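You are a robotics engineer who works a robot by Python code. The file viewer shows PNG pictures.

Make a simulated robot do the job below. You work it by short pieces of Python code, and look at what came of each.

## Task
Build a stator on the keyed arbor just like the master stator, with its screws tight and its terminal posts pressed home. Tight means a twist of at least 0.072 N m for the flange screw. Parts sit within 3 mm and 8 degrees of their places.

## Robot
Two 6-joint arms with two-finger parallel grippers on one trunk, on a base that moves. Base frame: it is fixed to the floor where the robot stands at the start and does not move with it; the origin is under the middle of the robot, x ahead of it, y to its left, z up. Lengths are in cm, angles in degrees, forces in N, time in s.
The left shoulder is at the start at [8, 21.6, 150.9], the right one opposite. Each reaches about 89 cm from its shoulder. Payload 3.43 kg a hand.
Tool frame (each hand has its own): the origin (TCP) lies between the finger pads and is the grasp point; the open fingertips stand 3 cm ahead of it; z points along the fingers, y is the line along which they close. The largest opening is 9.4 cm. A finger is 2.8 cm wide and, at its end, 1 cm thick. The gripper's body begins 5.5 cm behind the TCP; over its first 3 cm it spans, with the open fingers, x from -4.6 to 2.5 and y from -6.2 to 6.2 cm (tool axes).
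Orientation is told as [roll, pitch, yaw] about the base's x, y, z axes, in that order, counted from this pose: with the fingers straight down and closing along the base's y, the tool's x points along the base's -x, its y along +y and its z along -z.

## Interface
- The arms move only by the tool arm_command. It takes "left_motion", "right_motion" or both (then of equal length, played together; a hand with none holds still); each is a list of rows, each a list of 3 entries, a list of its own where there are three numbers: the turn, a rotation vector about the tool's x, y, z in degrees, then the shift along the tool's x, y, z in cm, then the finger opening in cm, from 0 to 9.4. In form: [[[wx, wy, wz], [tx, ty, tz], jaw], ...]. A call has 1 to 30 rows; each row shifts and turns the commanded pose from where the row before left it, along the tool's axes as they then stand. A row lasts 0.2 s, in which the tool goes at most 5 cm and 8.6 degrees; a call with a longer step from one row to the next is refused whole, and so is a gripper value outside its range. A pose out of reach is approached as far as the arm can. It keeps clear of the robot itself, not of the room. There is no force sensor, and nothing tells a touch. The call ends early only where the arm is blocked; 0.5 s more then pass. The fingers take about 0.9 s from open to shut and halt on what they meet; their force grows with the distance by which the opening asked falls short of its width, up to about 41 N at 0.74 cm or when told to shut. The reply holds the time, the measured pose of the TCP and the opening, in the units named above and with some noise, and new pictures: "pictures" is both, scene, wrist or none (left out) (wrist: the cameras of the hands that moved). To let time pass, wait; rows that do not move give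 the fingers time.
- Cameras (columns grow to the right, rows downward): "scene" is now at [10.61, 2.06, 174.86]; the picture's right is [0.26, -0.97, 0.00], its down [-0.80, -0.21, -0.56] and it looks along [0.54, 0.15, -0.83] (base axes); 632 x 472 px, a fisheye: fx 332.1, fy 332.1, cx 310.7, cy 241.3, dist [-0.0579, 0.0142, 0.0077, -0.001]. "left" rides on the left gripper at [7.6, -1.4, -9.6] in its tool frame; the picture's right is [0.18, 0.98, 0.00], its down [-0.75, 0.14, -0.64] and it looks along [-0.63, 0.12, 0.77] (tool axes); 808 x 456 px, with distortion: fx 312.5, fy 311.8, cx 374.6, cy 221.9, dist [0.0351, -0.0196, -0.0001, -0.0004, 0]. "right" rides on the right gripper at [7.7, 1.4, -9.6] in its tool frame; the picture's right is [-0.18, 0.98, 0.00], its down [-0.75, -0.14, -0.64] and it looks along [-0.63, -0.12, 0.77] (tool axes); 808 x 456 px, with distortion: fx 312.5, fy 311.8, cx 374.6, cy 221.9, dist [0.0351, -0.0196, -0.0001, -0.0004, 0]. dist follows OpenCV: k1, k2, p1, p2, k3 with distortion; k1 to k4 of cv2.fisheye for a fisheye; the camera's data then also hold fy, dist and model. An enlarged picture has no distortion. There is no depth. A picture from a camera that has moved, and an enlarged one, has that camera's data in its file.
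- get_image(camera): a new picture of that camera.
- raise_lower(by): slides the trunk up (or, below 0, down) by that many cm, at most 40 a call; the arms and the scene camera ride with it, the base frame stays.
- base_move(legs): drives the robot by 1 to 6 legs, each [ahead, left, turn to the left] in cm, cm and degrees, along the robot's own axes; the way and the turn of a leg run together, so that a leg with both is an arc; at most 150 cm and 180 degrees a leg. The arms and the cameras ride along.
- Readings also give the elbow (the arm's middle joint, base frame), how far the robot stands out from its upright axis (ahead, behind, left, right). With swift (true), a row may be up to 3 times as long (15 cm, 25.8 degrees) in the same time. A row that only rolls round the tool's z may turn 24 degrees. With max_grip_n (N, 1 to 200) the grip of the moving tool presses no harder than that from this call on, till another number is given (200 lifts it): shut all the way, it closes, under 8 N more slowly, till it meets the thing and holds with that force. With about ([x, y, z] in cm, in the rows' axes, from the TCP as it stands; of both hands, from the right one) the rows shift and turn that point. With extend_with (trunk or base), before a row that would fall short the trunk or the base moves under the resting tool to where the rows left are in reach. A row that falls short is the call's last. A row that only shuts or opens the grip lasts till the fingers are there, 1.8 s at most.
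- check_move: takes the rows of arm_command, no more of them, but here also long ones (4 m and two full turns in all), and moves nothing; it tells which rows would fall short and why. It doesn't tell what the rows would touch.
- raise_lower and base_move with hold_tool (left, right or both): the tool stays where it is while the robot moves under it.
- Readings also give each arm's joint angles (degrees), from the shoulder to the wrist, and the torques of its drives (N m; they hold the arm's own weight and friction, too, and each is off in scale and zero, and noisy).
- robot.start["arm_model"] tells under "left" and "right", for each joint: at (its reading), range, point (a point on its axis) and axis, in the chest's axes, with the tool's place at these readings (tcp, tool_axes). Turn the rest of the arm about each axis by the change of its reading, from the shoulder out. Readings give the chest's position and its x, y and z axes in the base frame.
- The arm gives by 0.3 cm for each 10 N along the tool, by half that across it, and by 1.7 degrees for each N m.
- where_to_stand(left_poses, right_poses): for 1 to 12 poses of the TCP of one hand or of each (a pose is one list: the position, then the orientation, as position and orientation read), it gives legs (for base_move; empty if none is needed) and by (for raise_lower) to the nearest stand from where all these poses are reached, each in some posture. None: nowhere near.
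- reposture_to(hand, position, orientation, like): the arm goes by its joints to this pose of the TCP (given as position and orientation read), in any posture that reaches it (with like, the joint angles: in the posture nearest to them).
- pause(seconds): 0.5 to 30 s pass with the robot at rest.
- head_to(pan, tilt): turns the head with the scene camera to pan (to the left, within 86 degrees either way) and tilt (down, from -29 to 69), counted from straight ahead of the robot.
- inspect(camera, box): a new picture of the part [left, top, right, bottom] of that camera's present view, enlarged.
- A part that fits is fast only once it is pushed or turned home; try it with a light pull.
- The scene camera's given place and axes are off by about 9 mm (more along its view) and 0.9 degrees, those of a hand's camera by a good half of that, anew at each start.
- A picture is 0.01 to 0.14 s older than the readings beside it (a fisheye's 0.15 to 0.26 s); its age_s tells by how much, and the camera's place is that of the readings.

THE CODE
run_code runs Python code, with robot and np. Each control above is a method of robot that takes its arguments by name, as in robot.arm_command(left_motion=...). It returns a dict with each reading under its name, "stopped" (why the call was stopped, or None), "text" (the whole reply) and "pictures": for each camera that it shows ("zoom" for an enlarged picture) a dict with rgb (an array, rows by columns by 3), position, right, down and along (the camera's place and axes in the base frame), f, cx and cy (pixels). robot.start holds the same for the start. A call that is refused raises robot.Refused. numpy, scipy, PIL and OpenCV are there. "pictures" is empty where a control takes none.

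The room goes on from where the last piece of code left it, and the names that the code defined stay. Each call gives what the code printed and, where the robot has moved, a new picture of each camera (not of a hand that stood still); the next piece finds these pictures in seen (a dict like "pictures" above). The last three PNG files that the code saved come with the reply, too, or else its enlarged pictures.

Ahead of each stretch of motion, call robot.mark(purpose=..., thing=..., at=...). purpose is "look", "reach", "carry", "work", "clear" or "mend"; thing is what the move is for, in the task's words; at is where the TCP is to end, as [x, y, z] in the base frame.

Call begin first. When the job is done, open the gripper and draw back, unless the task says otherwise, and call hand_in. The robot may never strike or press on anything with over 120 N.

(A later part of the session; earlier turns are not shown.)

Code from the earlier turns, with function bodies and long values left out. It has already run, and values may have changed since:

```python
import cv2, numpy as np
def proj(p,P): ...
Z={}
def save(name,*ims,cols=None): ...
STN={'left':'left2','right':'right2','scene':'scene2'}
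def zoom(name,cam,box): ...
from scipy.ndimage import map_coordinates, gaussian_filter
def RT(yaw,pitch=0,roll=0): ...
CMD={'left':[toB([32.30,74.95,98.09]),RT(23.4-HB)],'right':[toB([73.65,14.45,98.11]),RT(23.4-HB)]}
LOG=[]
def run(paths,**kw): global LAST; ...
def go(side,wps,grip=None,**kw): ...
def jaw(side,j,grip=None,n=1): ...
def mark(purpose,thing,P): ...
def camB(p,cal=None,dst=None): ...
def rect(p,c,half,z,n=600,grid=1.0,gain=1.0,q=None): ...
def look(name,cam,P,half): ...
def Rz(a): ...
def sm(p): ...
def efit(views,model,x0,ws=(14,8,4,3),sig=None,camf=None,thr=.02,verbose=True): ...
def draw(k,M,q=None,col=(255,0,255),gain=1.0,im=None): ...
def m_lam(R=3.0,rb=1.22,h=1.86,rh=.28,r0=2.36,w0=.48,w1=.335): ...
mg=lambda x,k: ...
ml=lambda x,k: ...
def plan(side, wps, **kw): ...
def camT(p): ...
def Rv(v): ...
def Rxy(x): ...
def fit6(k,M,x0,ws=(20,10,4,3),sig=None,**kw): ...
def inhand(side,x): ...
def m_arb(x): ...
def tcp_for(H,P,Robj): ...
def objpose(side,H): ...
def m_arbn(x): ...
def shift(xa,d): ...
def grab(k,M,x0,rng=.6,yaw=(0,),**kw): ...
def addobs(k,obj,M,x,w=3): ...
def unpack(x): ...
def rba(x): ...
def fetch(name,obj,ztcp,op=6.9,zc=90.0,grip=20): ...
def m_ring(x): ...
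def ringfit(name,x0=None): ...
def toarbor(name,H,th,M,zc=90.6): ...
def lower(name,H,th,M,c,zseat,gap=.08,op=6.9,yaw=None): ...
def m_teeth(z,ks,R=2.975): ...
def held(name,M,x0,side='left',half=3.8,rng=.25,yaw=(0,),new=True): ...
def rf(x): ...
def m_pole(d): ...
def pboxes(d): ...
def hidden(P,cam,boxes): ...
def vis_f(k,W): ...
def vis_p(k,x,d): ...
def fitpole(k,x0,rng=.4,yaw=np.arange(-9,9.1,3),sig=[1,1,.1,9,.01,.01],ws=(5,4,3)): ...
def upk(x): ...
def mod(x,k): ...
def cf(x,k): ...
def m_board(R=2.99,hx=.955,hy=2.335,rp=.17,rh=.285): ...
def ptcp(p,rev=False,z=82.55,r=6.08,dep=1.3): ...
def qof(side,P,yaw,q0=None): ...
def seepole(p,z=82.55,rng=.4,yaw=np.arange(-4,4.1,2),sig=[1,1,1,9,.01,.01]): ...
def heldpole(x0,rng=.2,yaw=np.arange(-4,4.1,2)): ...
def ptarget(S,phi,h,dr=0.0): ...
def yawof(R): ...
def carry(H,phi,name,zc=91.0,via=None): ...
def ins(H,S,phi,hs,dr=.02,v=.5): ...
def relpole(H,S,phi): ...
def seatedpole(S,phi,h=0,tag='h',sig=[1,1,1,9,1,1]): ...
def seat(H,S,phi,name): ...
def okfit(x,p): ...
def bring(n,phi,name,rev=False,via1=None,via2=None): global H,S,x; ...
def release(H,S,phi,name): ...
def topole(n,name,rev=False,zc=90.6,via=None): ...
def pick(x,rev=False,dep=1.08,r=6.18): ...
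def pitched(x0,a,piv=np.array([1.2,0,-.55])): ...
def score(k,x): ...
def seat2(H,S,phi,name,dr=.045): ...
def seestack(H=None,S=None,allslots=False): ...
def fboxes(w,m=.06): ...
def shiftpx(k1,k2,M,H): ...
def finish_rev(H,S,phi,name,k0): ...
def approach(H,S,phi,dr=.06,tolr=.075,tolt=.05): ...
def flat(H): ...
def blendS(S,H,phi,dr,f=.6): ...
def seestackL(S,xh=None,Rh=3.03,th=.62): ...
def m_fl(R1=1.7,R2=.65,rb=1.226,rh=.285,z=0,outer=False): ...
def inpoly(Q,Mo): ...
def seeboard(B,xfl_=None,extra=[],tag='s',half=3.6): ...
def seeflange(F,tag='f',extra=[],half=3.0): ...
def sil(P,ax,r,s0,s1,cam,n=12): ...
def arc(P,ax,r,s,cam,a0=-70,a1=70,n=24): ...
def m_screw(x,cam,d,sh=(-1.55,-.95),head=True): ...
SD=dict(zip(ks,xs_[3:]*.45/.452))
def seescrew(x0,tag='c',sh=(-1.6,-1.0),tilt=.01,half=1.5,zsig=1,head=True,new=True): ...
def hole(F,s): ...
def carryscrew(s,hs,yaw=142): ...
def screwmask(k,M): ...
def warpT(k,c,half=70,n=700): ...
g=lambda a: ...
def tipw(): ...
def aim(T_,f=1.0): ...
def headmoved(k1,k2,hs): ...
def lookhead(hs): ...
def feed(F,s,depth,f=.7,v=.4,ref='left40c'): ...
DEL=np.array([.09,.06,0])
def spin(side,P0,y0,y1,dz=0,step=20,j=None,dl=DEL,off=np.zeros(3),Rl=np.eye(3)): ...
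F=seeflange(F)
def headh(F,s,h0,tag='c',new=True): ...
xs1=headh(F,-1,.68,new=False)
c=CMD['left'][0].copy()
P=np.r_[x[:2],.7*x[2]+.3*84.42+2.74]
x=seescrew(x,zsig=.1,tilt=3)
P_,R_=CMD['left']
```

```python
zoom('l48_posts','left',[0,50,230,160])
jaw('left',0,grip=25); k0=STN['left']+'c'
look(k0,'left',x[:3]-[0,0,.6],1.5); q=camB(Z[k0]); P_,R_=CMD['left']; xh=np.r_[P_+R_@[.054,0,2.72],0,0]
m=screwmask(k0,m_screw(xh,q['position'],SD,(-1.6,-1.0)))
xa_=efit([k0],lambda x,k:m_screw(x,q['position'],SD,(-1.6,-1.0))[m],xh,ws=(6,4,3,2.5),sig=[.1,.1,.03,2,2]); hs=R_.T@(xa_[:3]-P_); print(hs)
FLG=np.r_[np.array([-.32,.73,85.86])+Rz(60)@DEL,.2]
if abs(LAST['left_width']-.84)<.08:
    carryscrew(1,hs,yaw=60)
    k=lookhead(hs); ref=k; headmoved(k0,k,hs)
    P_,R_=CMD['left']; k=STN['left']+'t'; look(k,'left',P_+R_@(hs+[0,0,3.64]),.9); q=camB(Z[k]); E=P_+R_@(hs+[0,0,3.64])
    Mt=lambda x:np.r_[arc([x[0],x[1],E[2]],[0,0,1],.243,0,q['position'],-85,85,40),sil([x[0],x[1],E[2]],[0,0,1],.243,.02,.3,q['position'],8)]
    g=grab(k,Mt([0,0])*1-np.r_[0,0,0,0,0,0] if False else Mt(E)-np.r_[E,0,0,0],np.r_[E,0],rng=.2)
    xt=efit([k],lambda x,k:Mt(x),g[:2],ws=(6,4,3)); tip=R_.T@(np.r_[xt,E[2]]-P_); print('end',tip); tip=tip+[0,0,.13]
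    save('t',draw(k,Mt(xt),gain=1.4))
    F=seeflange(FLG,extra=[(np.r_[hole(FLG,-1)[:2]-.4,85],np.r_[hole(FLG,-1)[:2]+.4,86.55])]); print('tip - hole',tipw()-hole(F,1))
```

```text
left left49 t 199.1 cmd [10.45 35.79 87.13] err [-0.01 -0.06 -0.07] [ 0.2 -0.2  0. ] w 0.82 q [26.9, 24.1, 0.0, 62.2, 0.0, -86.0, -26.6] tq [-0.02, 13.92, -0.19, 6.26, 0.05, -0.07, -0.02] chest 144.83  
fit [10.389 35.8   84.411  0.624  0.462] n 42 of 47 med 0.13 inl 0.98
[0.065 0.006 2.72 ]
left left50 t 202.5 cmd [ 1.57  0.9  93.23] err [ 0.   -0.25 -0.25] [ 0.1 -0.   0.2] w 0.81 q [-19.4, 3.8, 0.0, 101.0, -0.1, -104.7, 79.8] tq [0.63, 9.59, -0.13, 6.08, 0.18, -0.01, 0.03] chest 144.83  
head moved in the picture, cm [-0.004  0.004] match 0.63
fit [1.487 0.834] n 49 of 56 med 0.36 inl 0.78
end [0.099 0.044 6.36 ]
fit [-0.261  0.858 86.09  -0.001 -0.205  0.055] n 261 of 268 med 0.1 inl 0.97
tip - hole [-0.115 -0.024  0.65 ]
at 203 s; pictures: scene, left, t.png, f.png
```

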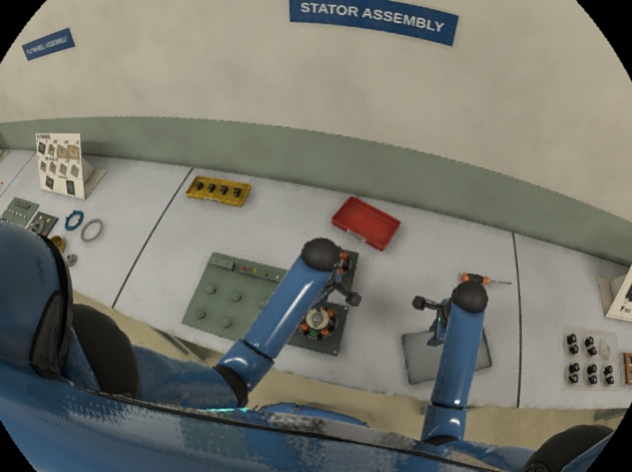

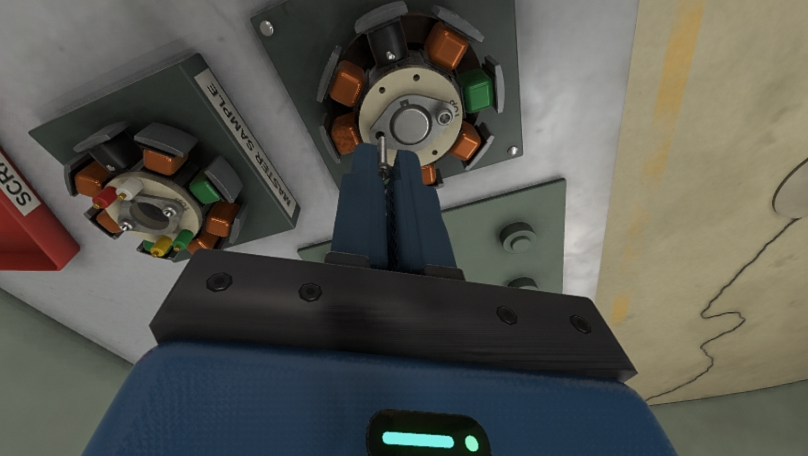

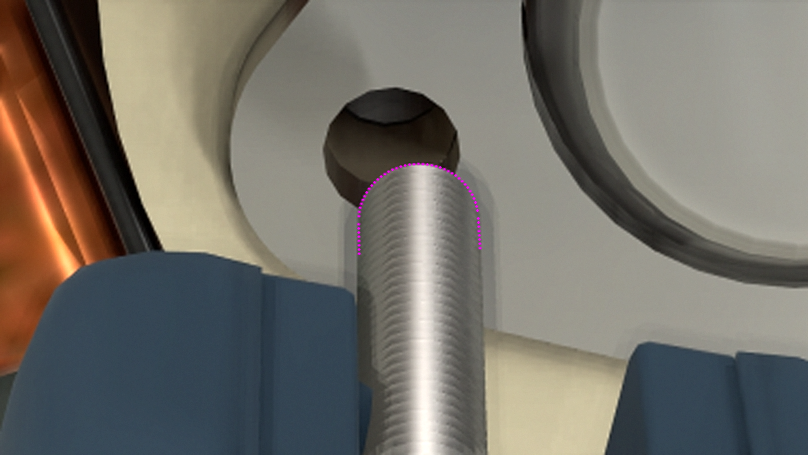

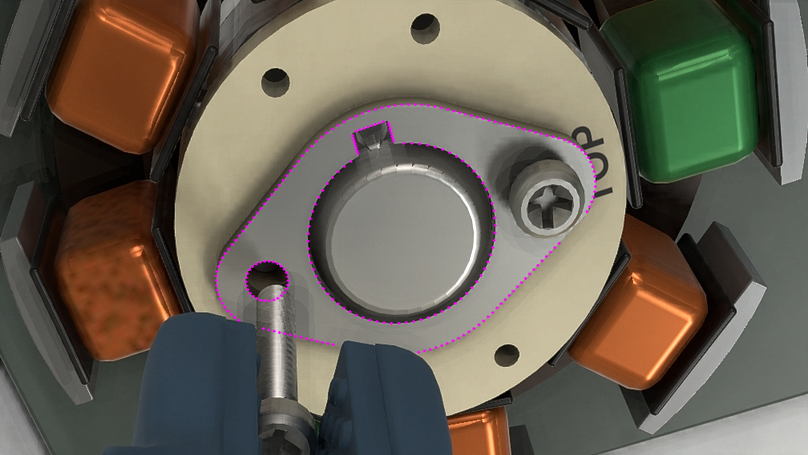

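```python
zoom('l50_m','left',[75,160,215,270])
EX=lambda F:[(np.r_[hole(F,-1)[:2]-.4,F[2]-1],np.r_[hole(F,-1)[:2]+.4,F[2]+.7])]
Ht=hole(F,1)
go('left',[(aim(Ht+[0,0,.17],.9),)],v=.4)
F=seeflange(F,extra=EX(F)); e=tipw()-hole(F,1); print('tip - hole',e)
if np.linalg.norm(e[:2])<.08:
    Ht=hole(F,1)
    go('left',[(aim(Ht+[0,0,min(.12,e[2])],.8),),(aim(Ht+[0,0,-.32],.8),)],v=.18,blend=.02)
    F=seeflange(F,extra=EX(F)); print('tip - hole',tipw()-hole(F,1)); k=lookhead(hs); headmoved(ref,k,hs); save('c',Z[k]['rgb'],Z['l50_m']['rgb'])
```

```text
left left51 t 203.5 cmd [ 1.68  0.92 92.75] err [ 0.11 -0.01 -0.3 ] [0.  0.  0.2] w 0.81 q [-19.2, 3.9, 0.0, 100.1, 0.0, -103.8, 79.5] tq [0.09, 8.61, -0.39, 6.01, 0.09, 0.01, 0.01] chest 144.83  
fit [-0.331  0.773 86.072  0.073 -0.175  0.073] n 248 of 256 med 0.11 inl 1.0
tip - hole [0.059 0.08  0.188]
at 204 s; pictures: scene, left, f.png
```

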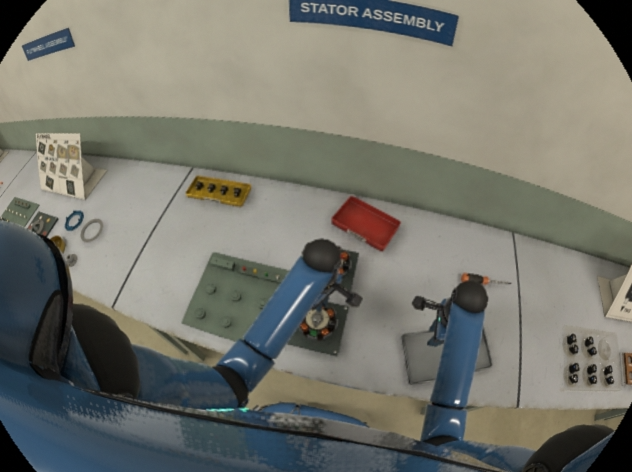

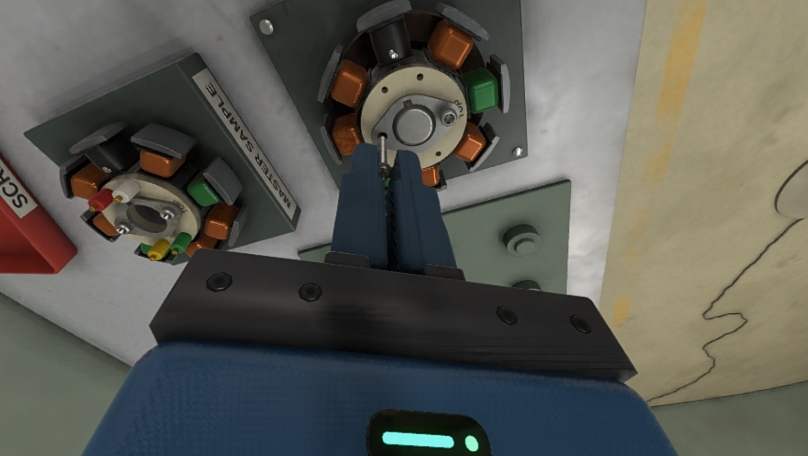

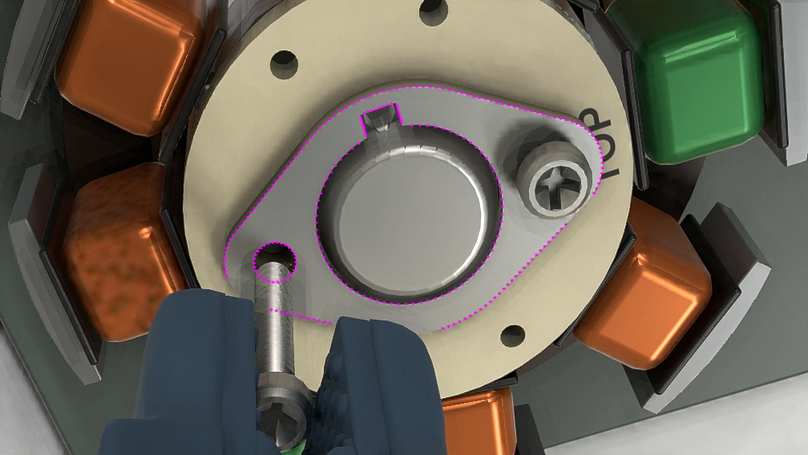

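```python
Ht=hole(F,1)
go('left',[(aim(Ht+[0,0,.1],.75),)],v=.4)
F=seeflange(F,extra=EX(F)); e=tipw()-hole(F,1); print('tip - hole',e)
if np.linalg.norm(e[:2])<.075:
    Ht=hole(F,1)
    go('left',[(aim(Ht+[0,0,-.32],.7),)],v=.18,blend=.02)
    F=seeflange(F,extra=EX(F)); print('tip - hole',tipw()-hole(F,1)); k=lookhead(hs); headmoved(ref,k,hs); save('c',Z[k]['rgb'],Z['l50_m']['rgb'])
```

```text
left left52 t 204.0 cmd [ 1.63  0.86 92.66] err [ 0.15 -0.08 -0.26] [0.  0.  0.2] w 0.81 q [-19.4, 3.8, 0.0, 100.1, 0.0, -103.8, 79.7] tq [-0.61, 8.48, -0.15, 6.37, 0.08, 0.06, 0.05] chest 144.83  
fit [-0.313  0.832 86.012  0.068 -0.198  0.072] n 251 of 256 med 0.11 inl 0.99
tip - hole [-0.003 -0.038  0.161]
left left53 t 205.2 cmd [ 1.64  0.89 92.18] err [ 0.09 -0.08 -0.1 ] [0.  0.  0.2] w 0.81 q [-19.2, 3.8, 0.0, 99.5, 0.0, -103.2, 79.6] tq [-0.09, 9.0, -0.23, 6.72, 0.0, 0.01, 0.05] chest 144.83  
fit [-0.313  0.771 85.895  0.098 -0.207  0.103] n 228 of 233 med 0.12 inl 0.99
tip - hole [-0.001  0.048 -0.203]
head moved in the picture, cm [0. 0.] match 0.92
at 205 s; pictures: scene, left, f.png, c.png
```

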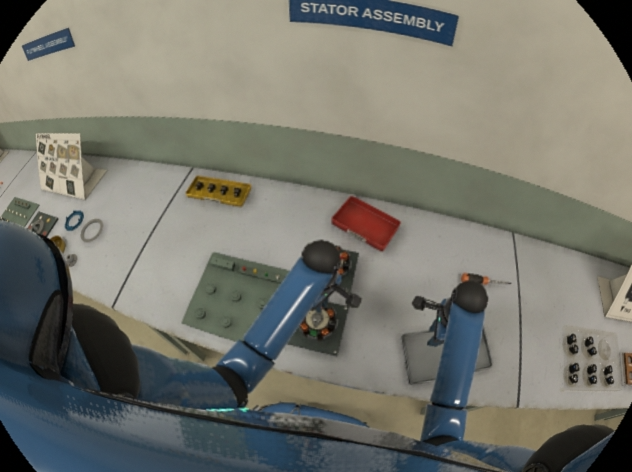

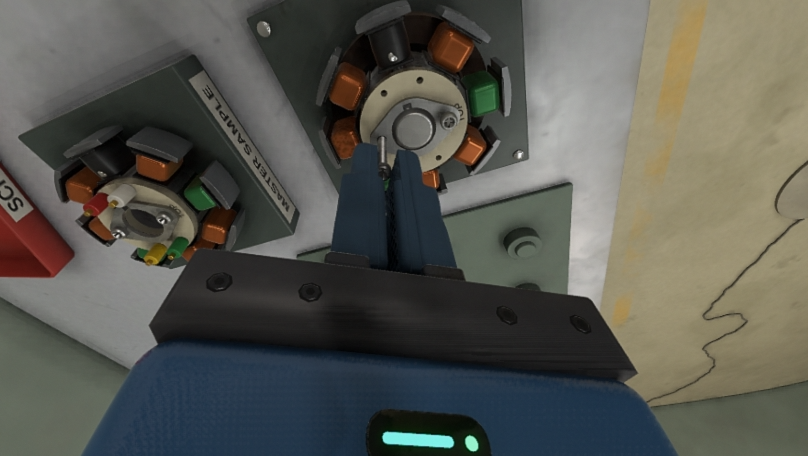

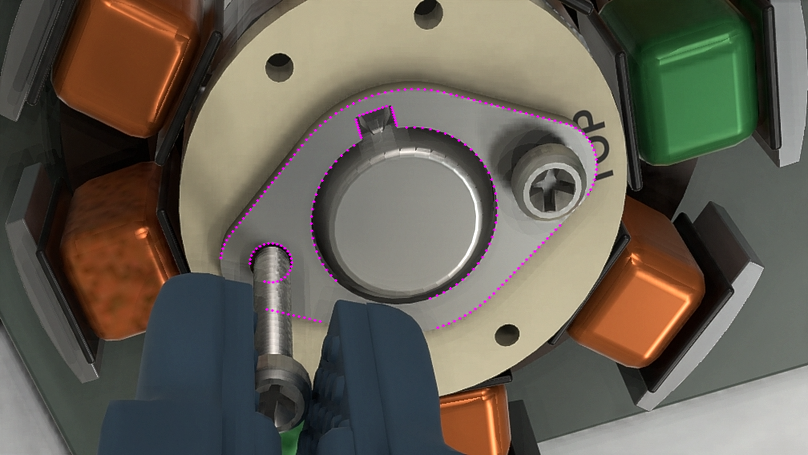

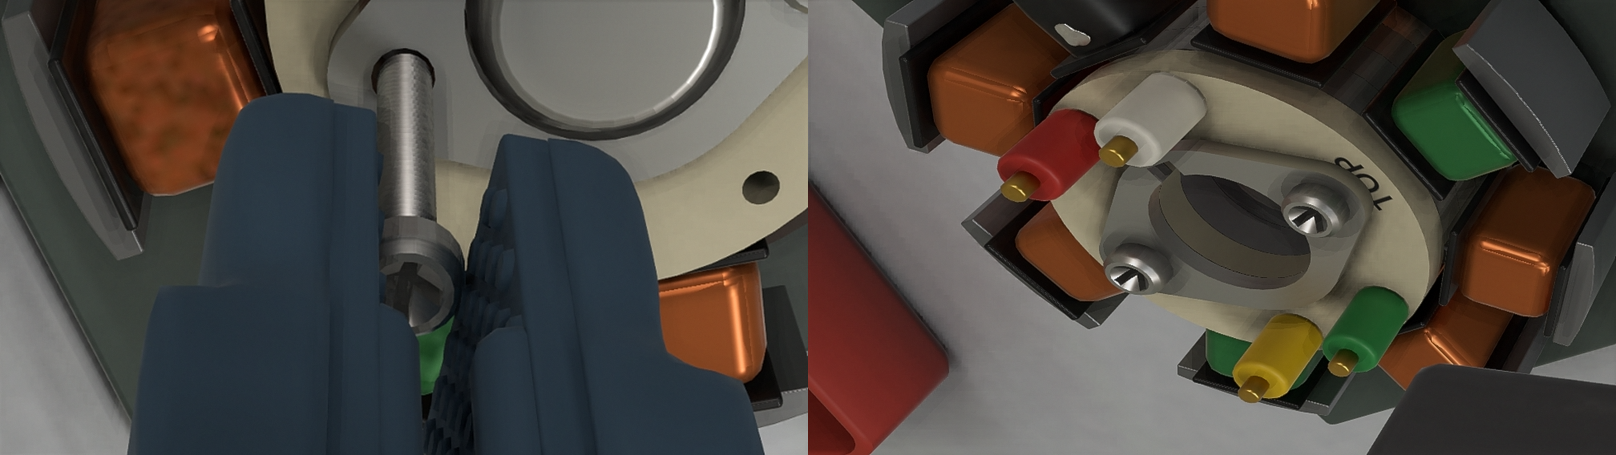

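```python
def feed(F,s,depth,f=.6,v=.35):
    Ht=hole(F,s); Ht[2]=.5*(F[2]+85.93)
    go('left',[(aim(Ht-[0,0,depth],f),)],v=v)
    F2=seeflange(F,extra=EX(F)); e=tipw()-hole(F2,s); print('tip - hole',e); k=lookhead(hs); d=headmoved(ref,k,hs); save('c',Z[k]['rgb'])
    return F2,(d<.04 and abs(e[2]+depth)<.2)
F,ok=feed(F,1,1.15)
if ok: F,ok=feed(F,1,2.95)
print('head top over flange',(CMD['left'][0]+CMD['left'][1]@hs)[2]-F[2])
```

```text
left left54 t 206.6 cmd [ 1.64  0.86 91.25] err [ 0.17  0.01 -0.23] [0.  0.  0.2] w 0.81 q [-19.3, 3.6, 0.0, 97.9, 0.0, -101.4, 79.6] tq [-0.01, 8.92, -0.1, 6.1, 0.01, 0.05, 0.03] chest 144.83  
fit [-0.315  0.772 85.944  0.055 -0.187  0.033] n 208 of 213 med 0.11 inl 0.97
tip - hole [ 0.001  0.02  -1.181]
head moved in the picture, cm [0. 0.] match 0.87
left left55 t 208.6 cmd [ 1.64  0.85 89.48] err [-0.03 -0.19 -0.07] [0.  0.  0.2] w 0.81 q [-19.3, 3.5, 0.0, 94.9, 0.0, -98.3, 79.7] tq [0.12, 9.16, 0.05, 6.3, 0.09, 0.04, -0.04] chest 144.83  
fit [-0.331  0.816 86.018 -0.456 -0.769 -0.163] n 164 of 171 med 0.13 inl 0.97
tip - hole [ 0.017 -0.019 -3.032]
head moved in the picture, cm [0. 0.] match 0.84
head top over flange 0.7384578031563649
at 209 s; pictures: scene, left, f.png, c.png
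```

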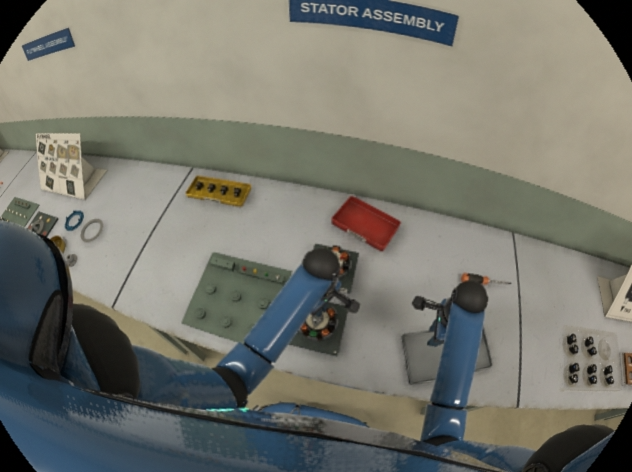

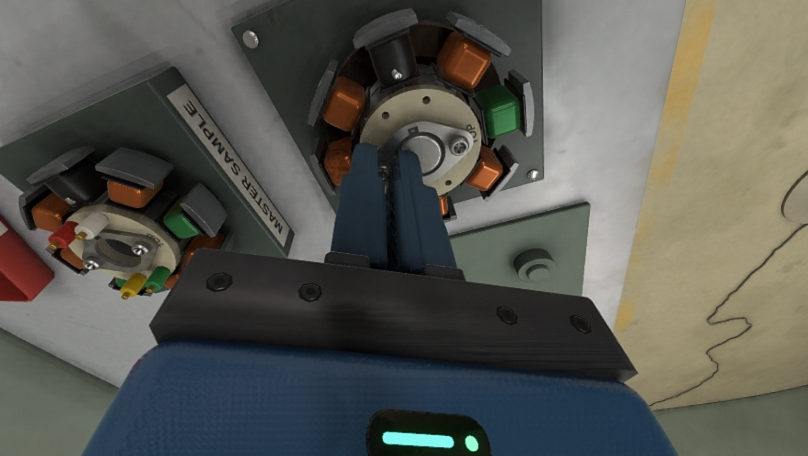

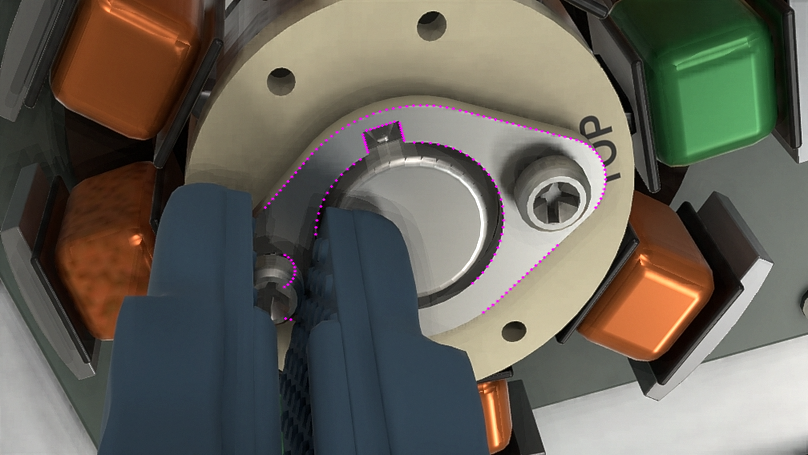

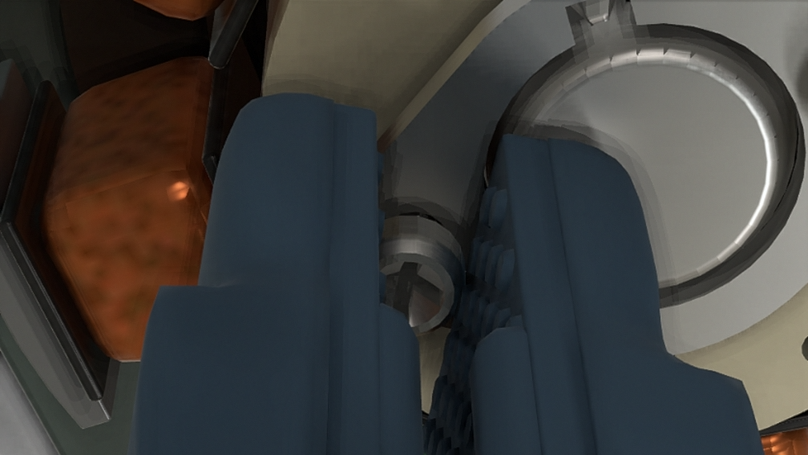

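```python
c=CMD['left'][0]; off=np.r_[hs[:2],0]; P0=c+CMD['left'][1]@off+[0,0,-.03]
mark('work','second flange screw: start the thread',P0)
run({'left':spin('left',P0,60,-186,dz=-.04,off=off)},max_grip_n=10)
k=lookhead(hs); headmoved(ref,k,hs)
mark('clear','second flange screw',CMD['left'][0]+[0,0,3]); jaw('left',2.0)
B=seeboard(np.r_[-.33,.74,85.62,0],np.r_[-.33,.74,85.92,0]); F=seeflange(np.r_[B[:2],B[2]+.3,0],extra=EX(np.r_[B[:2],B[2]+.3,0])); print(F-B)
xs2=headh(F,1,.68); 
```

```text
left left56 t 211.7 cmd [ 1.45  0.65 89.41] err [ 0.1  -0.02 -0.21] [ 0.1 -0.   0.2] w 0.81 q [-19.8, 3.3, 0.0, 94.8, -0.1, -98.2, -165.7] tq [-0.41, 10.14, 0.03, 8.21, -0.12, 0.39, 0.04] chest 144.83  
head moved in the picture, cm [ 0.    -0.007] match 0.63
left left57 t 212.4 cmd [ 1.45  0.65 89.41] err [ 0.06 -0.01 -0.18] [ 0.1 -0.   0.2] w 1.96 q [-19.7, 3.4, 0.0, 94.9, -0.1, -98.3, -165.8] tq [-0.15, 8.43, -0.3, 6.48, -0.01, -0.03, 0.06] chest 144.83  
fit [-0.429  0.739 85.628  0.     0.005 -0.001] n 27 of 28 med 0.1 inl 0.93
fit [-0.449  0.732 86.034 -0.705 -0.265 -0.332] n 91 of 106 med 0.18 inl 0.89
[-0.02  -0.007  0.406 -0.705 -0.269 -0.331]
fit [ 1.49   0.653 86.629 -0.    -0.   ] n 123 of 140 med 0.23 inl 0.96
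head top over flange: free [ 0.076 -0.056  0.595] on the axis [ 0.008 -0.064  0.482]
at 212 s; pictures: scene, left, s.png, f.png, c.png
```

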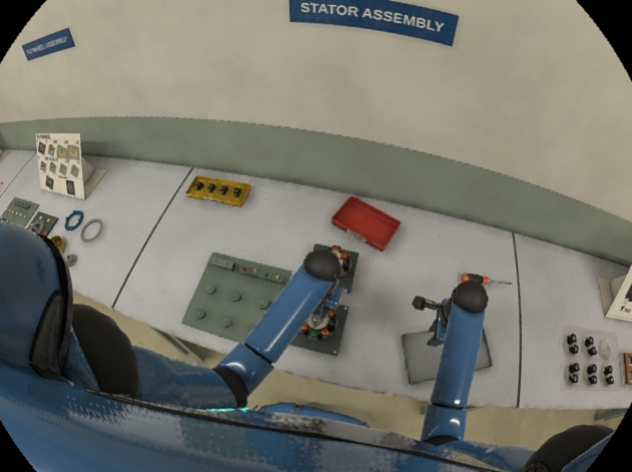

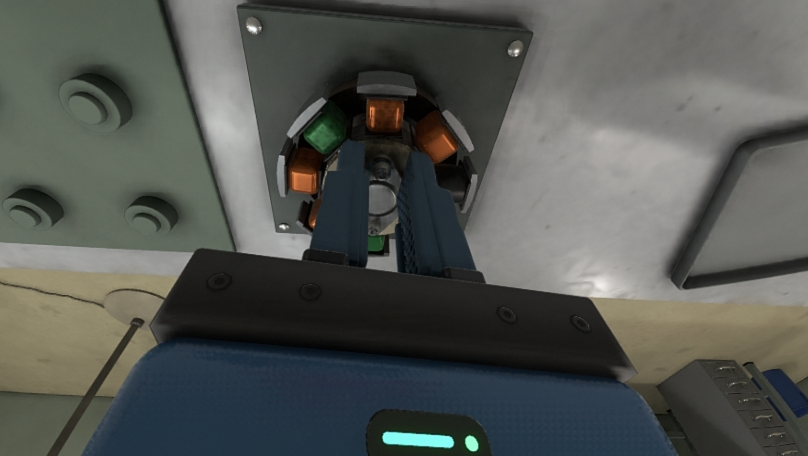

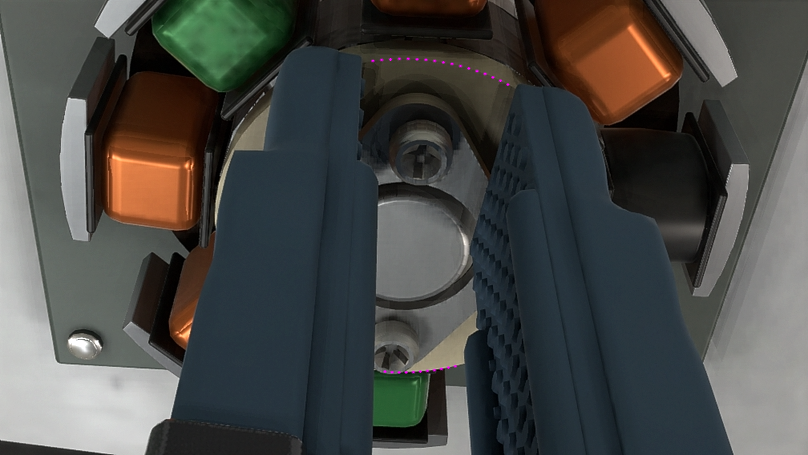

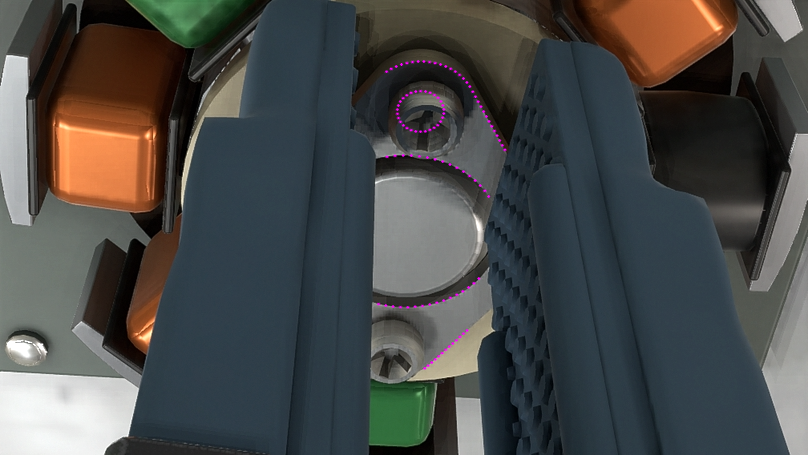

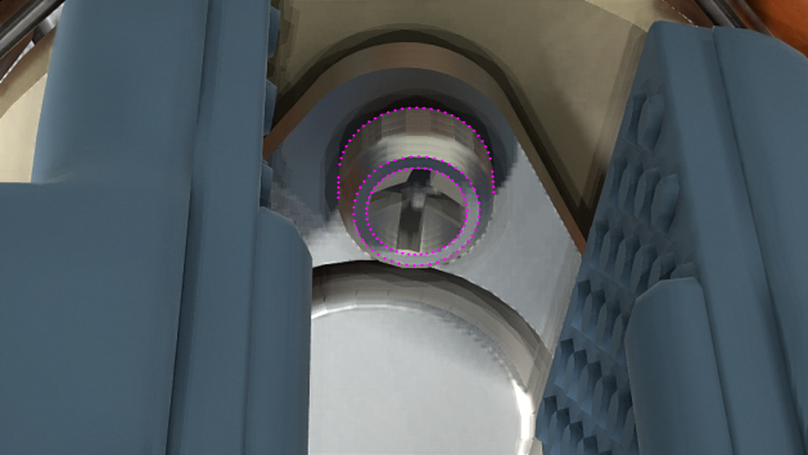

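```python
c=CMD['left'][0].copy(); y0=-186
P0=np.r_[xs2[:2]-[.03,0],c[2]]
mark('reach','second flange screw',P0)
pa=[(P0+[0,0,.3],RT(y0),2.0)]+spin('left',P0+[0,0,.3],y0,142,step=23)
Pe=pa[-1][0]; pa+=[(Pe-[0,0,.1],RT(142),2.0)]
run({'left':pa})
def seehead(P):
    x=seescrew(np.r_[P,0,0],sh=None,zsig=.15,half=1.3); P_,R_=CMD['left']; h=R_.T@(x[:3]-P_); print('head in tool',h.round(3)); return x,h
F=seeflange(np.r_[-.42,.72,85.97,0],extra=EX(np.r_[-.42,.72,85.97,0]))
x,h=seehead(hole(F,1)+[0,0,.56]); print(x[:3]-hole(F,1))
```

```text
left left58 t 216.3 cmd [ 1.45  0.71 89.61] err [ 0.14 -0.1  -0.04] [0.1 0.2 0.4] w 1.96 q [-19.5, 3.4, 0.0, 95.3, 0.0, -98.9, 162.2] tq [-0.09, 8.23, -0.41, 6.09, -0.09, 0.0, 0.03] chest 144.83  
fit [-0.48   0.754 85.929 -0.552 -0.318 -0.376] n 97 of 115 med 0.17 inl 0.95
fit [ 1.468  0.643 86.568 -0.    -0.   ] n 140 of 140 med 0.2 inl 0.99
head in tool [0.059 0.041 3.039]
[ 0.085 -0.093  0.639]
at 216 s; pictures: scene, left, f.png, c.png
```

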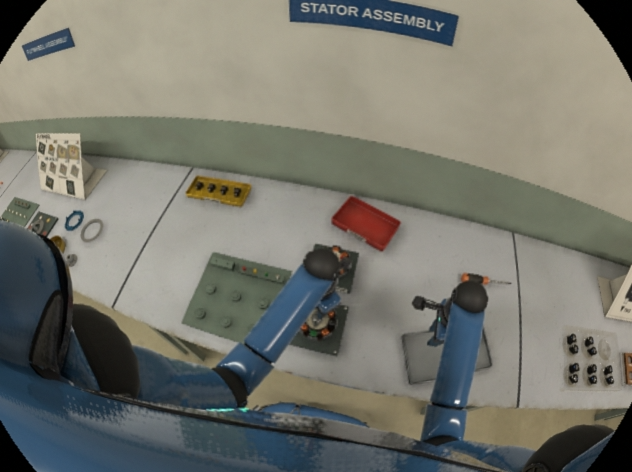

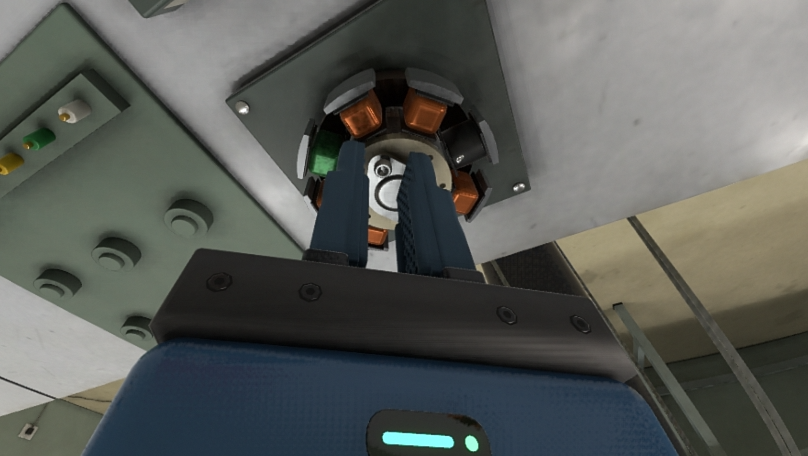

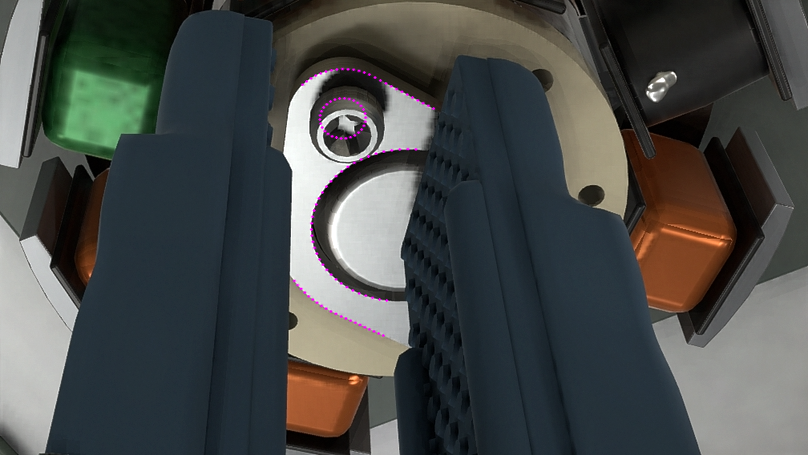

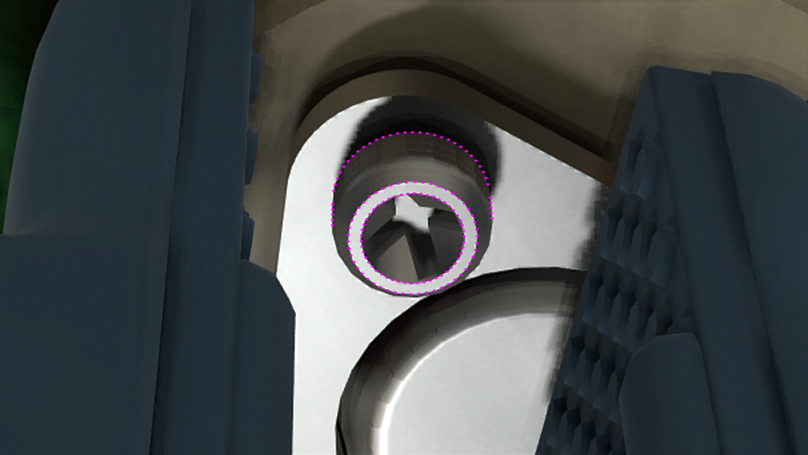

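```python
def crossang(k,x):
    "direction of the cross, bench frame, modulo 90"
    q=camB(Z[k]); im=np.log(Z[k]['rgb'].astype(np.float32).mean(2)+10); a=np.arange(0,360,1.); acc=np.zeros(360); cnt=np.zeros(360)
    az=np.degrees(np.arctan2(*(x[:2]-q['position'][:2])[::-1]))
    for r in(.2,.22,.24,.26):
        W=np.c_[x[0]+r*np.cos(np.radians(a)),x[1]+r*np.sin(np.radians(a)),np.full(360,x[2]-(.29-r)*1.05)]; uv=proj(q,W); acc+=map_coordinates(im,[uv[:,1],uv[:,0]],order=1)
    return a,acc/4,az
P=np.r_[x[:2]+[-.03,.03],CMD['left'][0][2]-.18]
mark('work','second flange screw: run it down',P)
go('left',[(P,)],v=.4)
jaw('left',0,grip=9); kA=STN['left']+'c'; look(kA,'left',CMD['left'][0]-[0,0,2.95],1.3)
if abs(LAST['left_width']-.85)<.07:
    run({'left':spin('left',P,142,-118,dz=-.02)})
    kB=STN['left']+'c'; look(kB,'left',CMD['left'][0]-[0,0,2.95],1.3)
    save('c',*[(warpT(k,np.array([0,0,3.05]),100,500)*1.6).clip(0,255).astype(np.uint8) for k in('left58c',kA,kB)])
```

```text
left left59 t 217.0 cmd [ 1.44  0.67 89.43] err [ 0.17 -0.04 -0.15] [0.1 0.2 0.3] w 1.96 q [-19.5, 3.4, 0.0, 94.8, -0.1, -98.4, 162.2] tq [-0.2, 8.83, -0.04, 6.47, -0.01, 0.01, 0.06] chest 144.83  
left left60 t 219.0 cmd [ 1.44  0.67 89.43] err [ 0.16 -0.03 -0.06] [0.1 0.2 0.3] w 0.82 q [-19.6, 3.5, 0.0, 94.9, -0.1, -98.5, 162.2] tq [0.08, 8.68, -0.6, 6.98, -0.06, -0.03, 0.12] chest 144.83  
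left left61 t 222.2 cmd [ 1.56  0.56 89.41] err [ 0.13 -0.01 -0.12] [ 0.1  0.4 -0.1] w 0.81 q [-19.7, 3.8, 0.0, 94.4, 0.0, -98.6, -98.1] tq [-0.13, 11.15, -0.34, 8.11, -0.13, 0.87, 0.03] chest 144.98
at 222 s; pictures: scene, left, c.png
```

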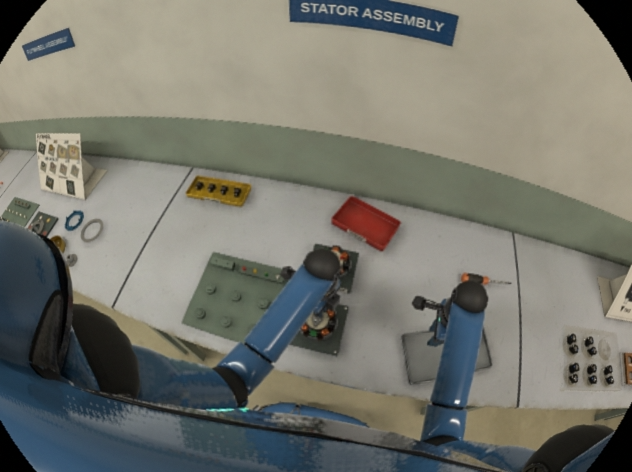

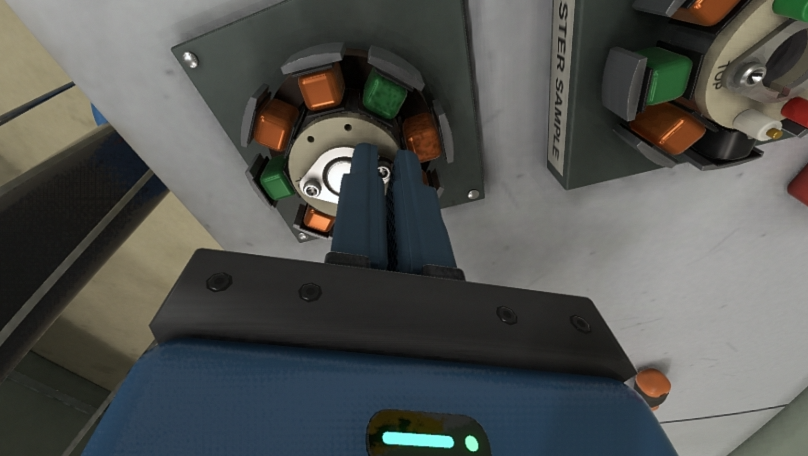

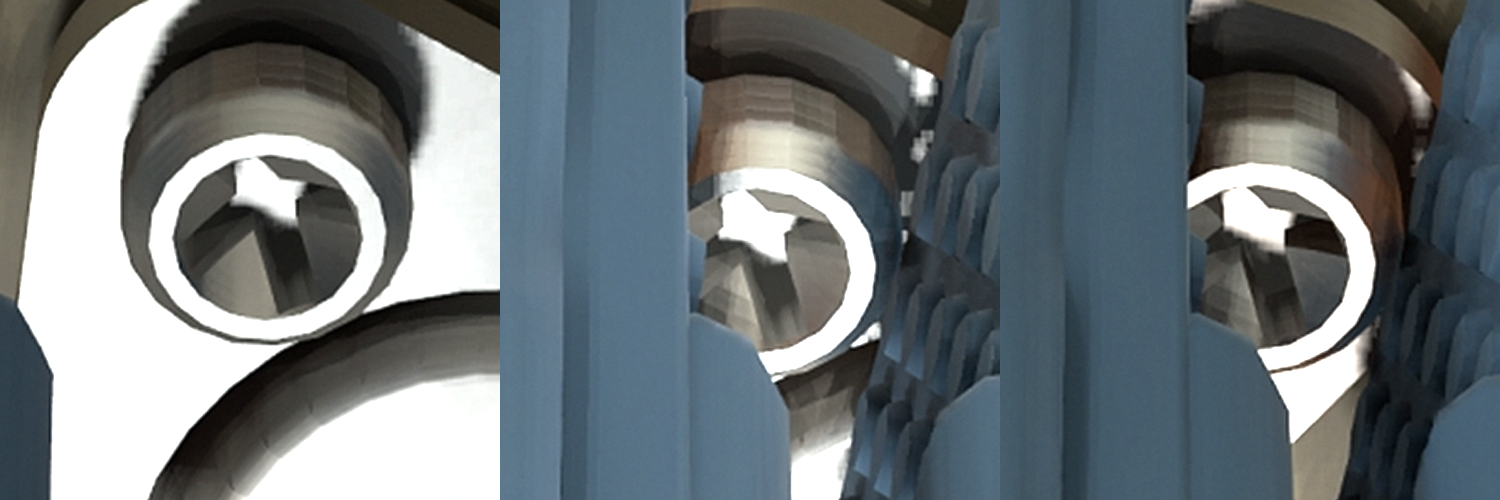

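```python
import inspect as _i
print([k for k in Z.keys()][-14:]); print(STN)
print('F',F)
try: print('hs',hs)
except Exception as e: print(e)
r=robot.get_image(camera='left'); save('a',r['pictures']['left']['rgb'])
k=STN['left']+'z'; look(k,'left',np.array([1.45,0.7,86.3]),2.0); save('b',Z[k]['rgb'])
```

```text
['left53f', 'left53c', 'left54f', 'left54c', 'left55f', 'left55c', 'left56c', 'left57s', 'left57f', 'left57c', 'left58f', 'left58c', 'left60c', 'left61c']
{'left': 'left61', 'right': 'right69', 'scene': 'scene3'}
F [-0.48   0.754 85.929 -0.552 -0.318 -0.376]
hs [0.065 0.006 2.72 ]
at 222 s; pictures: a.png, b.png
```

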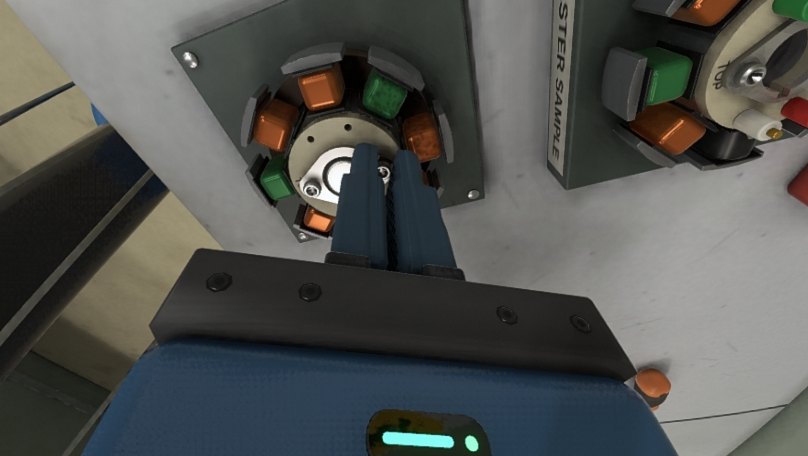

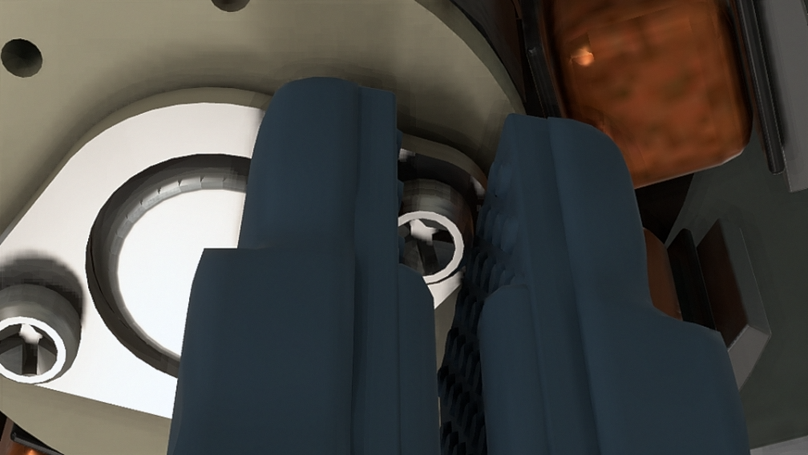

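```python
for l in LOG[-16:]:
    r=l[5]; s=l[0]; print(s,r['time'],l[1].round(2),round(np.degrees(np.arctan2(-l[2][1,0],-l[2][0,0])),0),'e',l[3].round(2),l[4].round(1),r[s+'_width'],r[s+'_joint torques'],r['chest position'][2])
def pair(ks,c,half=110):
    return np.hstack([warpT(k,c,half,500) for k in ks])
save('a',pair(['left60c','left61c'],hs+[0,0,.2]))
print(DEL)
```

```text
left 191.7 [-2.23  0.71 89.39] 172.0 e [-0.1  -0.23 -0.05] [ 0.2  0.1 -0. ] 2.04 [0.08, 7.46, -0.33, 6.16, 0.03, 0.0, 0.08] 144.83
left 197.1 [10.3  35.85 88.3 ] -0.0 e [-0.1  -0.13 -0.21] [ 0.1  0.2 -0. ] 2.04 [-0.44, 14.28, -0.29, 6.84, -0.12, -0.11, 0.0] 144.83
left 198.2 [10.45 35.79 87.13] -0.0 e [-0.05 -0.07 -0.1 ] [ 0.   0.3 -0. ] 2.04 [-0.81, 15.19, -0.5, 6.12, 0.1, -0.01, 0.14] 144.83
left 199.1 [10.45 35.79 87.13] -0.0 e [-0.01 -0.06 -0.07] [ 0.2 -0.2  0. ] 0.82 [-0.02, 13.92, -0.19, 6.26, 0.05, -0.07, -0.02] 144.83
left 202.5 [ 1.57  0.9  93.23] 60.0 e [ 0.   -0.25 -0.25] [ 0.1 -0.   0.2] 0.81 [0.63, 9.59, -0.13, 6.08, 0.18, -0.01, 0.03] 144.83
left 203.5 [ 1.68  0.92 92.75] 60.0 e [ 0.11 -0.01 -0.3 ] [0.  0.  0.2] 0.81 [0.09, 8.61, -0.39, 6.01, 0.09, 0.01, 0.01] 144.83
left 204.0 [ 1.63  0.86 92.66] 60.0 e [ 0.15 -0.08 -0.26] [0.  0.  0.2] 0.81 [-0.61, 8.48, -0.15, 6.37, 0.08, 0.06, 0.05] 144.83
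left 205.2 [ 1.64  0.89 92.18] 60.0 e [ 0.09 -0.08 -0.1 ] [0.  0.  0.2] 0.81 [-0.09, 9.0, -0.23, 6.72, 0.0, 0.01, 0.05] 144.83
left 206.6 [ 1.64  0.86 91.25] 60.0 e [ 0.17  0.01 -0.23] [0.  0.  0.2] 0.81 [-0.01, 8.92, -0.1, 6.1, 0.01, 0.05, 0.03] 144.83
left 208.6 [ 1.64  0.85 89.48] 60.0 e [-0.03 -0.19 -0.07] [0.  0.  0.2] 0.81 [0.12, 9.16, 0.05, 6.3, 0.09, 0.04, -0.04] 144.83
left 211.7 [ 1.45  0.65 89.41] 174.0 e [ 0.1  -0.02 -0.21] [ 0.1 -0.   0.2] 0.81 [-0.41, 10.14, 0.03, 8.21, -0.12, 0.39, 0.04] 144.83
left 212.4 [ 1.45  0.65 89.41] 174.0 e [ 0.06 -0.01 -0.18] [ 0.1 -0.   0.2] 1.96 [-0.15, 8.43, -0.3, 6.48, -0.01, -0.03, 0.06] 144.83
left 216.3 [ 1.45  0.71 89.61] 142.0 e [ 0.14 -0.1  -0.04] [0.1 0.2 0.4] 1.96 [-0.09, 8.23, -0.41, 6.09, -0.09, 0.0, 0.03] 144.83
left 217.0 [ 1.44  0.67 89.43] 142.0 e [ 0.17 -0.04 -0.15] [0.1 0.2 0.3] 1.96 [-0.2, 8.83, -0.04, 6.47, -0.01, 0.01, 0.06] 144.83
left 219.0 [ 1.44  0.67 89.43] 142.0 e [ 0.16 -0.03 -0.06] [0.1 0.2 0.3] 0.82 [0.08, 8.68, -0.6, 6.98, -0.06, -0.03, 0.12] 144.83
left 222.2 [ 1.56  0.56 89.41] -118.0 e [ 0.13 -0.01 -0.12] [ 0.1  0.4 -0.1] 0.81 [-0.13, 11.15, -0.34, 8.11, -0.13, 0.87, 0.03] 144.98
[0.09 0.06 0.  ]
at 222 s; pictures: a.png
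```

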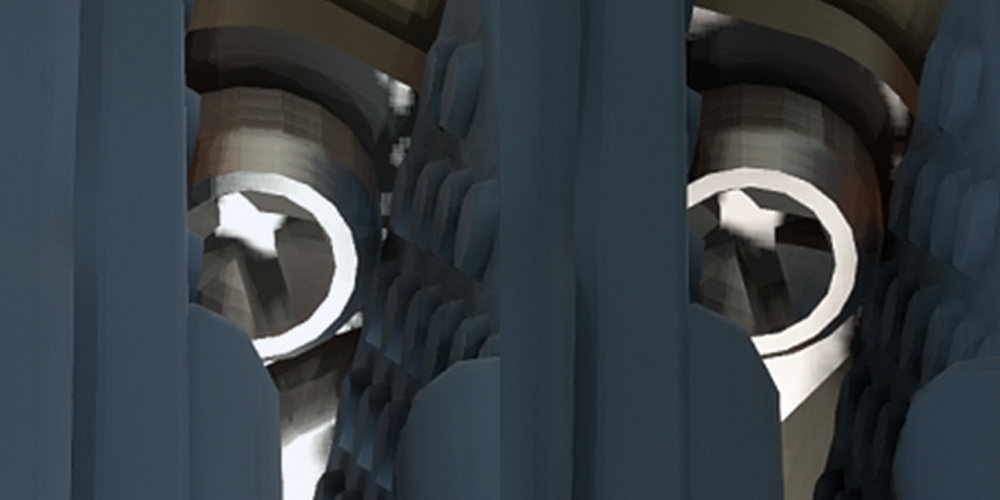

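```python
mark('work','flange screw',CMD['left'][0])
P0=CMD['left'][0].copy()
run({'left':spin('left',P0,-118,-182,dz=-0.02,step=20)})
k=lookhead(hs)
save('a',pair(['left61c',k],hs+[0,0,.2]))
```

```text
left left62 t 223.9 cmd [ 1.45  0.61 89.39] err [-0.07  0.15 -0.06] [0.1 0.1 0.2] w 0.82 q [-19.6, 3.4, 0.0, 94.9, -0.1, -98.4, -161.8] tq [-0.35, 10.39, -0.53, 7.51, 0.04, 0.22, 0.15] chest 144.98
at 224 s; pictures: scene, left, a.png
```

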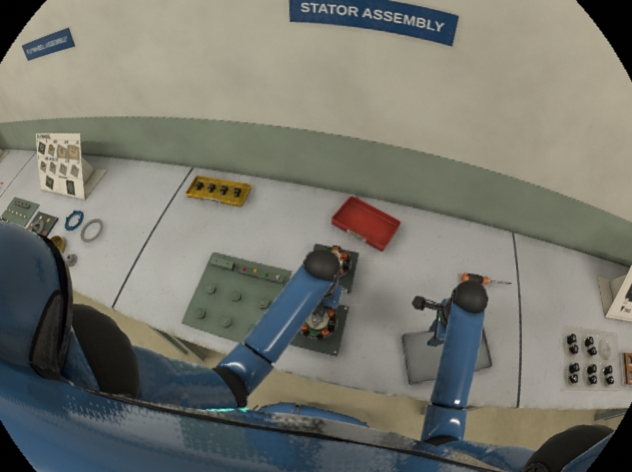

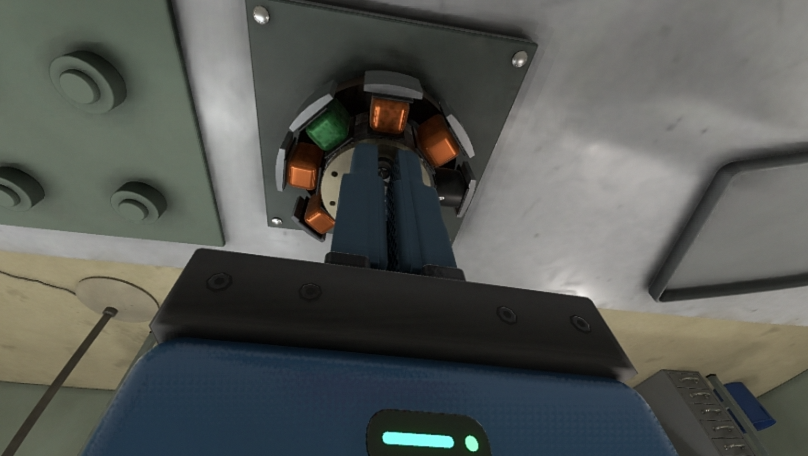

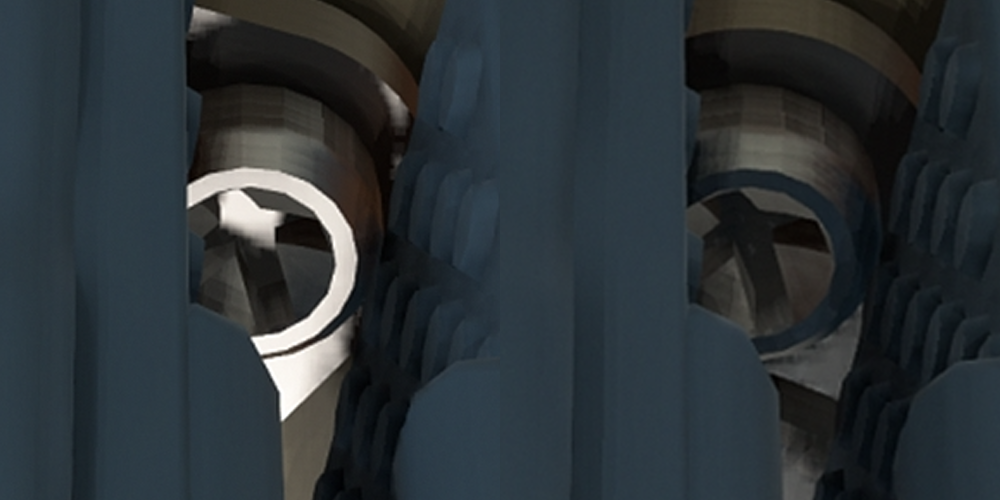

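```python
P0=CMD['left'][0].copy()
mark('work','flange screw',P0)
path=[(P0,RT(-182),1.8),(P0+[0,0,.12],RT(-182),1.8)]+spin('left',P0+[0,0,.2],-182,142,dz=0,step=23,j=1.8)
run({'left':path})
Fn=seeflange(F,extra=EX(F)); print(Fn)
x=headh(Fn,1,0.55); print(x, CMD['left'][1].T@(x[:3]-CMD['left'][0]))
```

```text
left left63 t 228.3 cmd [ 1.44  0.67 89.59] err [0.03 0.03 0.04] [0.1 0.2 0.2] w 1.76 q [-19.5, 3.4, 0.0, 95.6, -0.1, -99.1, 162.1] tq [-0.26, 9.43, -0.13, 6.77, 0.09, -0.12, 0.07] chest 144.73  
fit [-0.411  0.672 85.84  -0.739 -0.644 -0.527] n 87 of 105 med 0.13 inl 0.92
[-0.411  0.672 85.84  -0.739 -0.644 -0.527]
fit [ 1.512  0.648 86.361 -0.    -0.   ] n 129 of 134 med 0.21 inl 0.99
head top over flange: free [0.06  0.    0.521] on the axis [0.011 0.023 0.428]
[ 1.512  0.648 86.361 -0.    -0.   ] [ 0.073 -0.025  3.225]
at 228 s; pictures: scene, left, f.png, c.png
```

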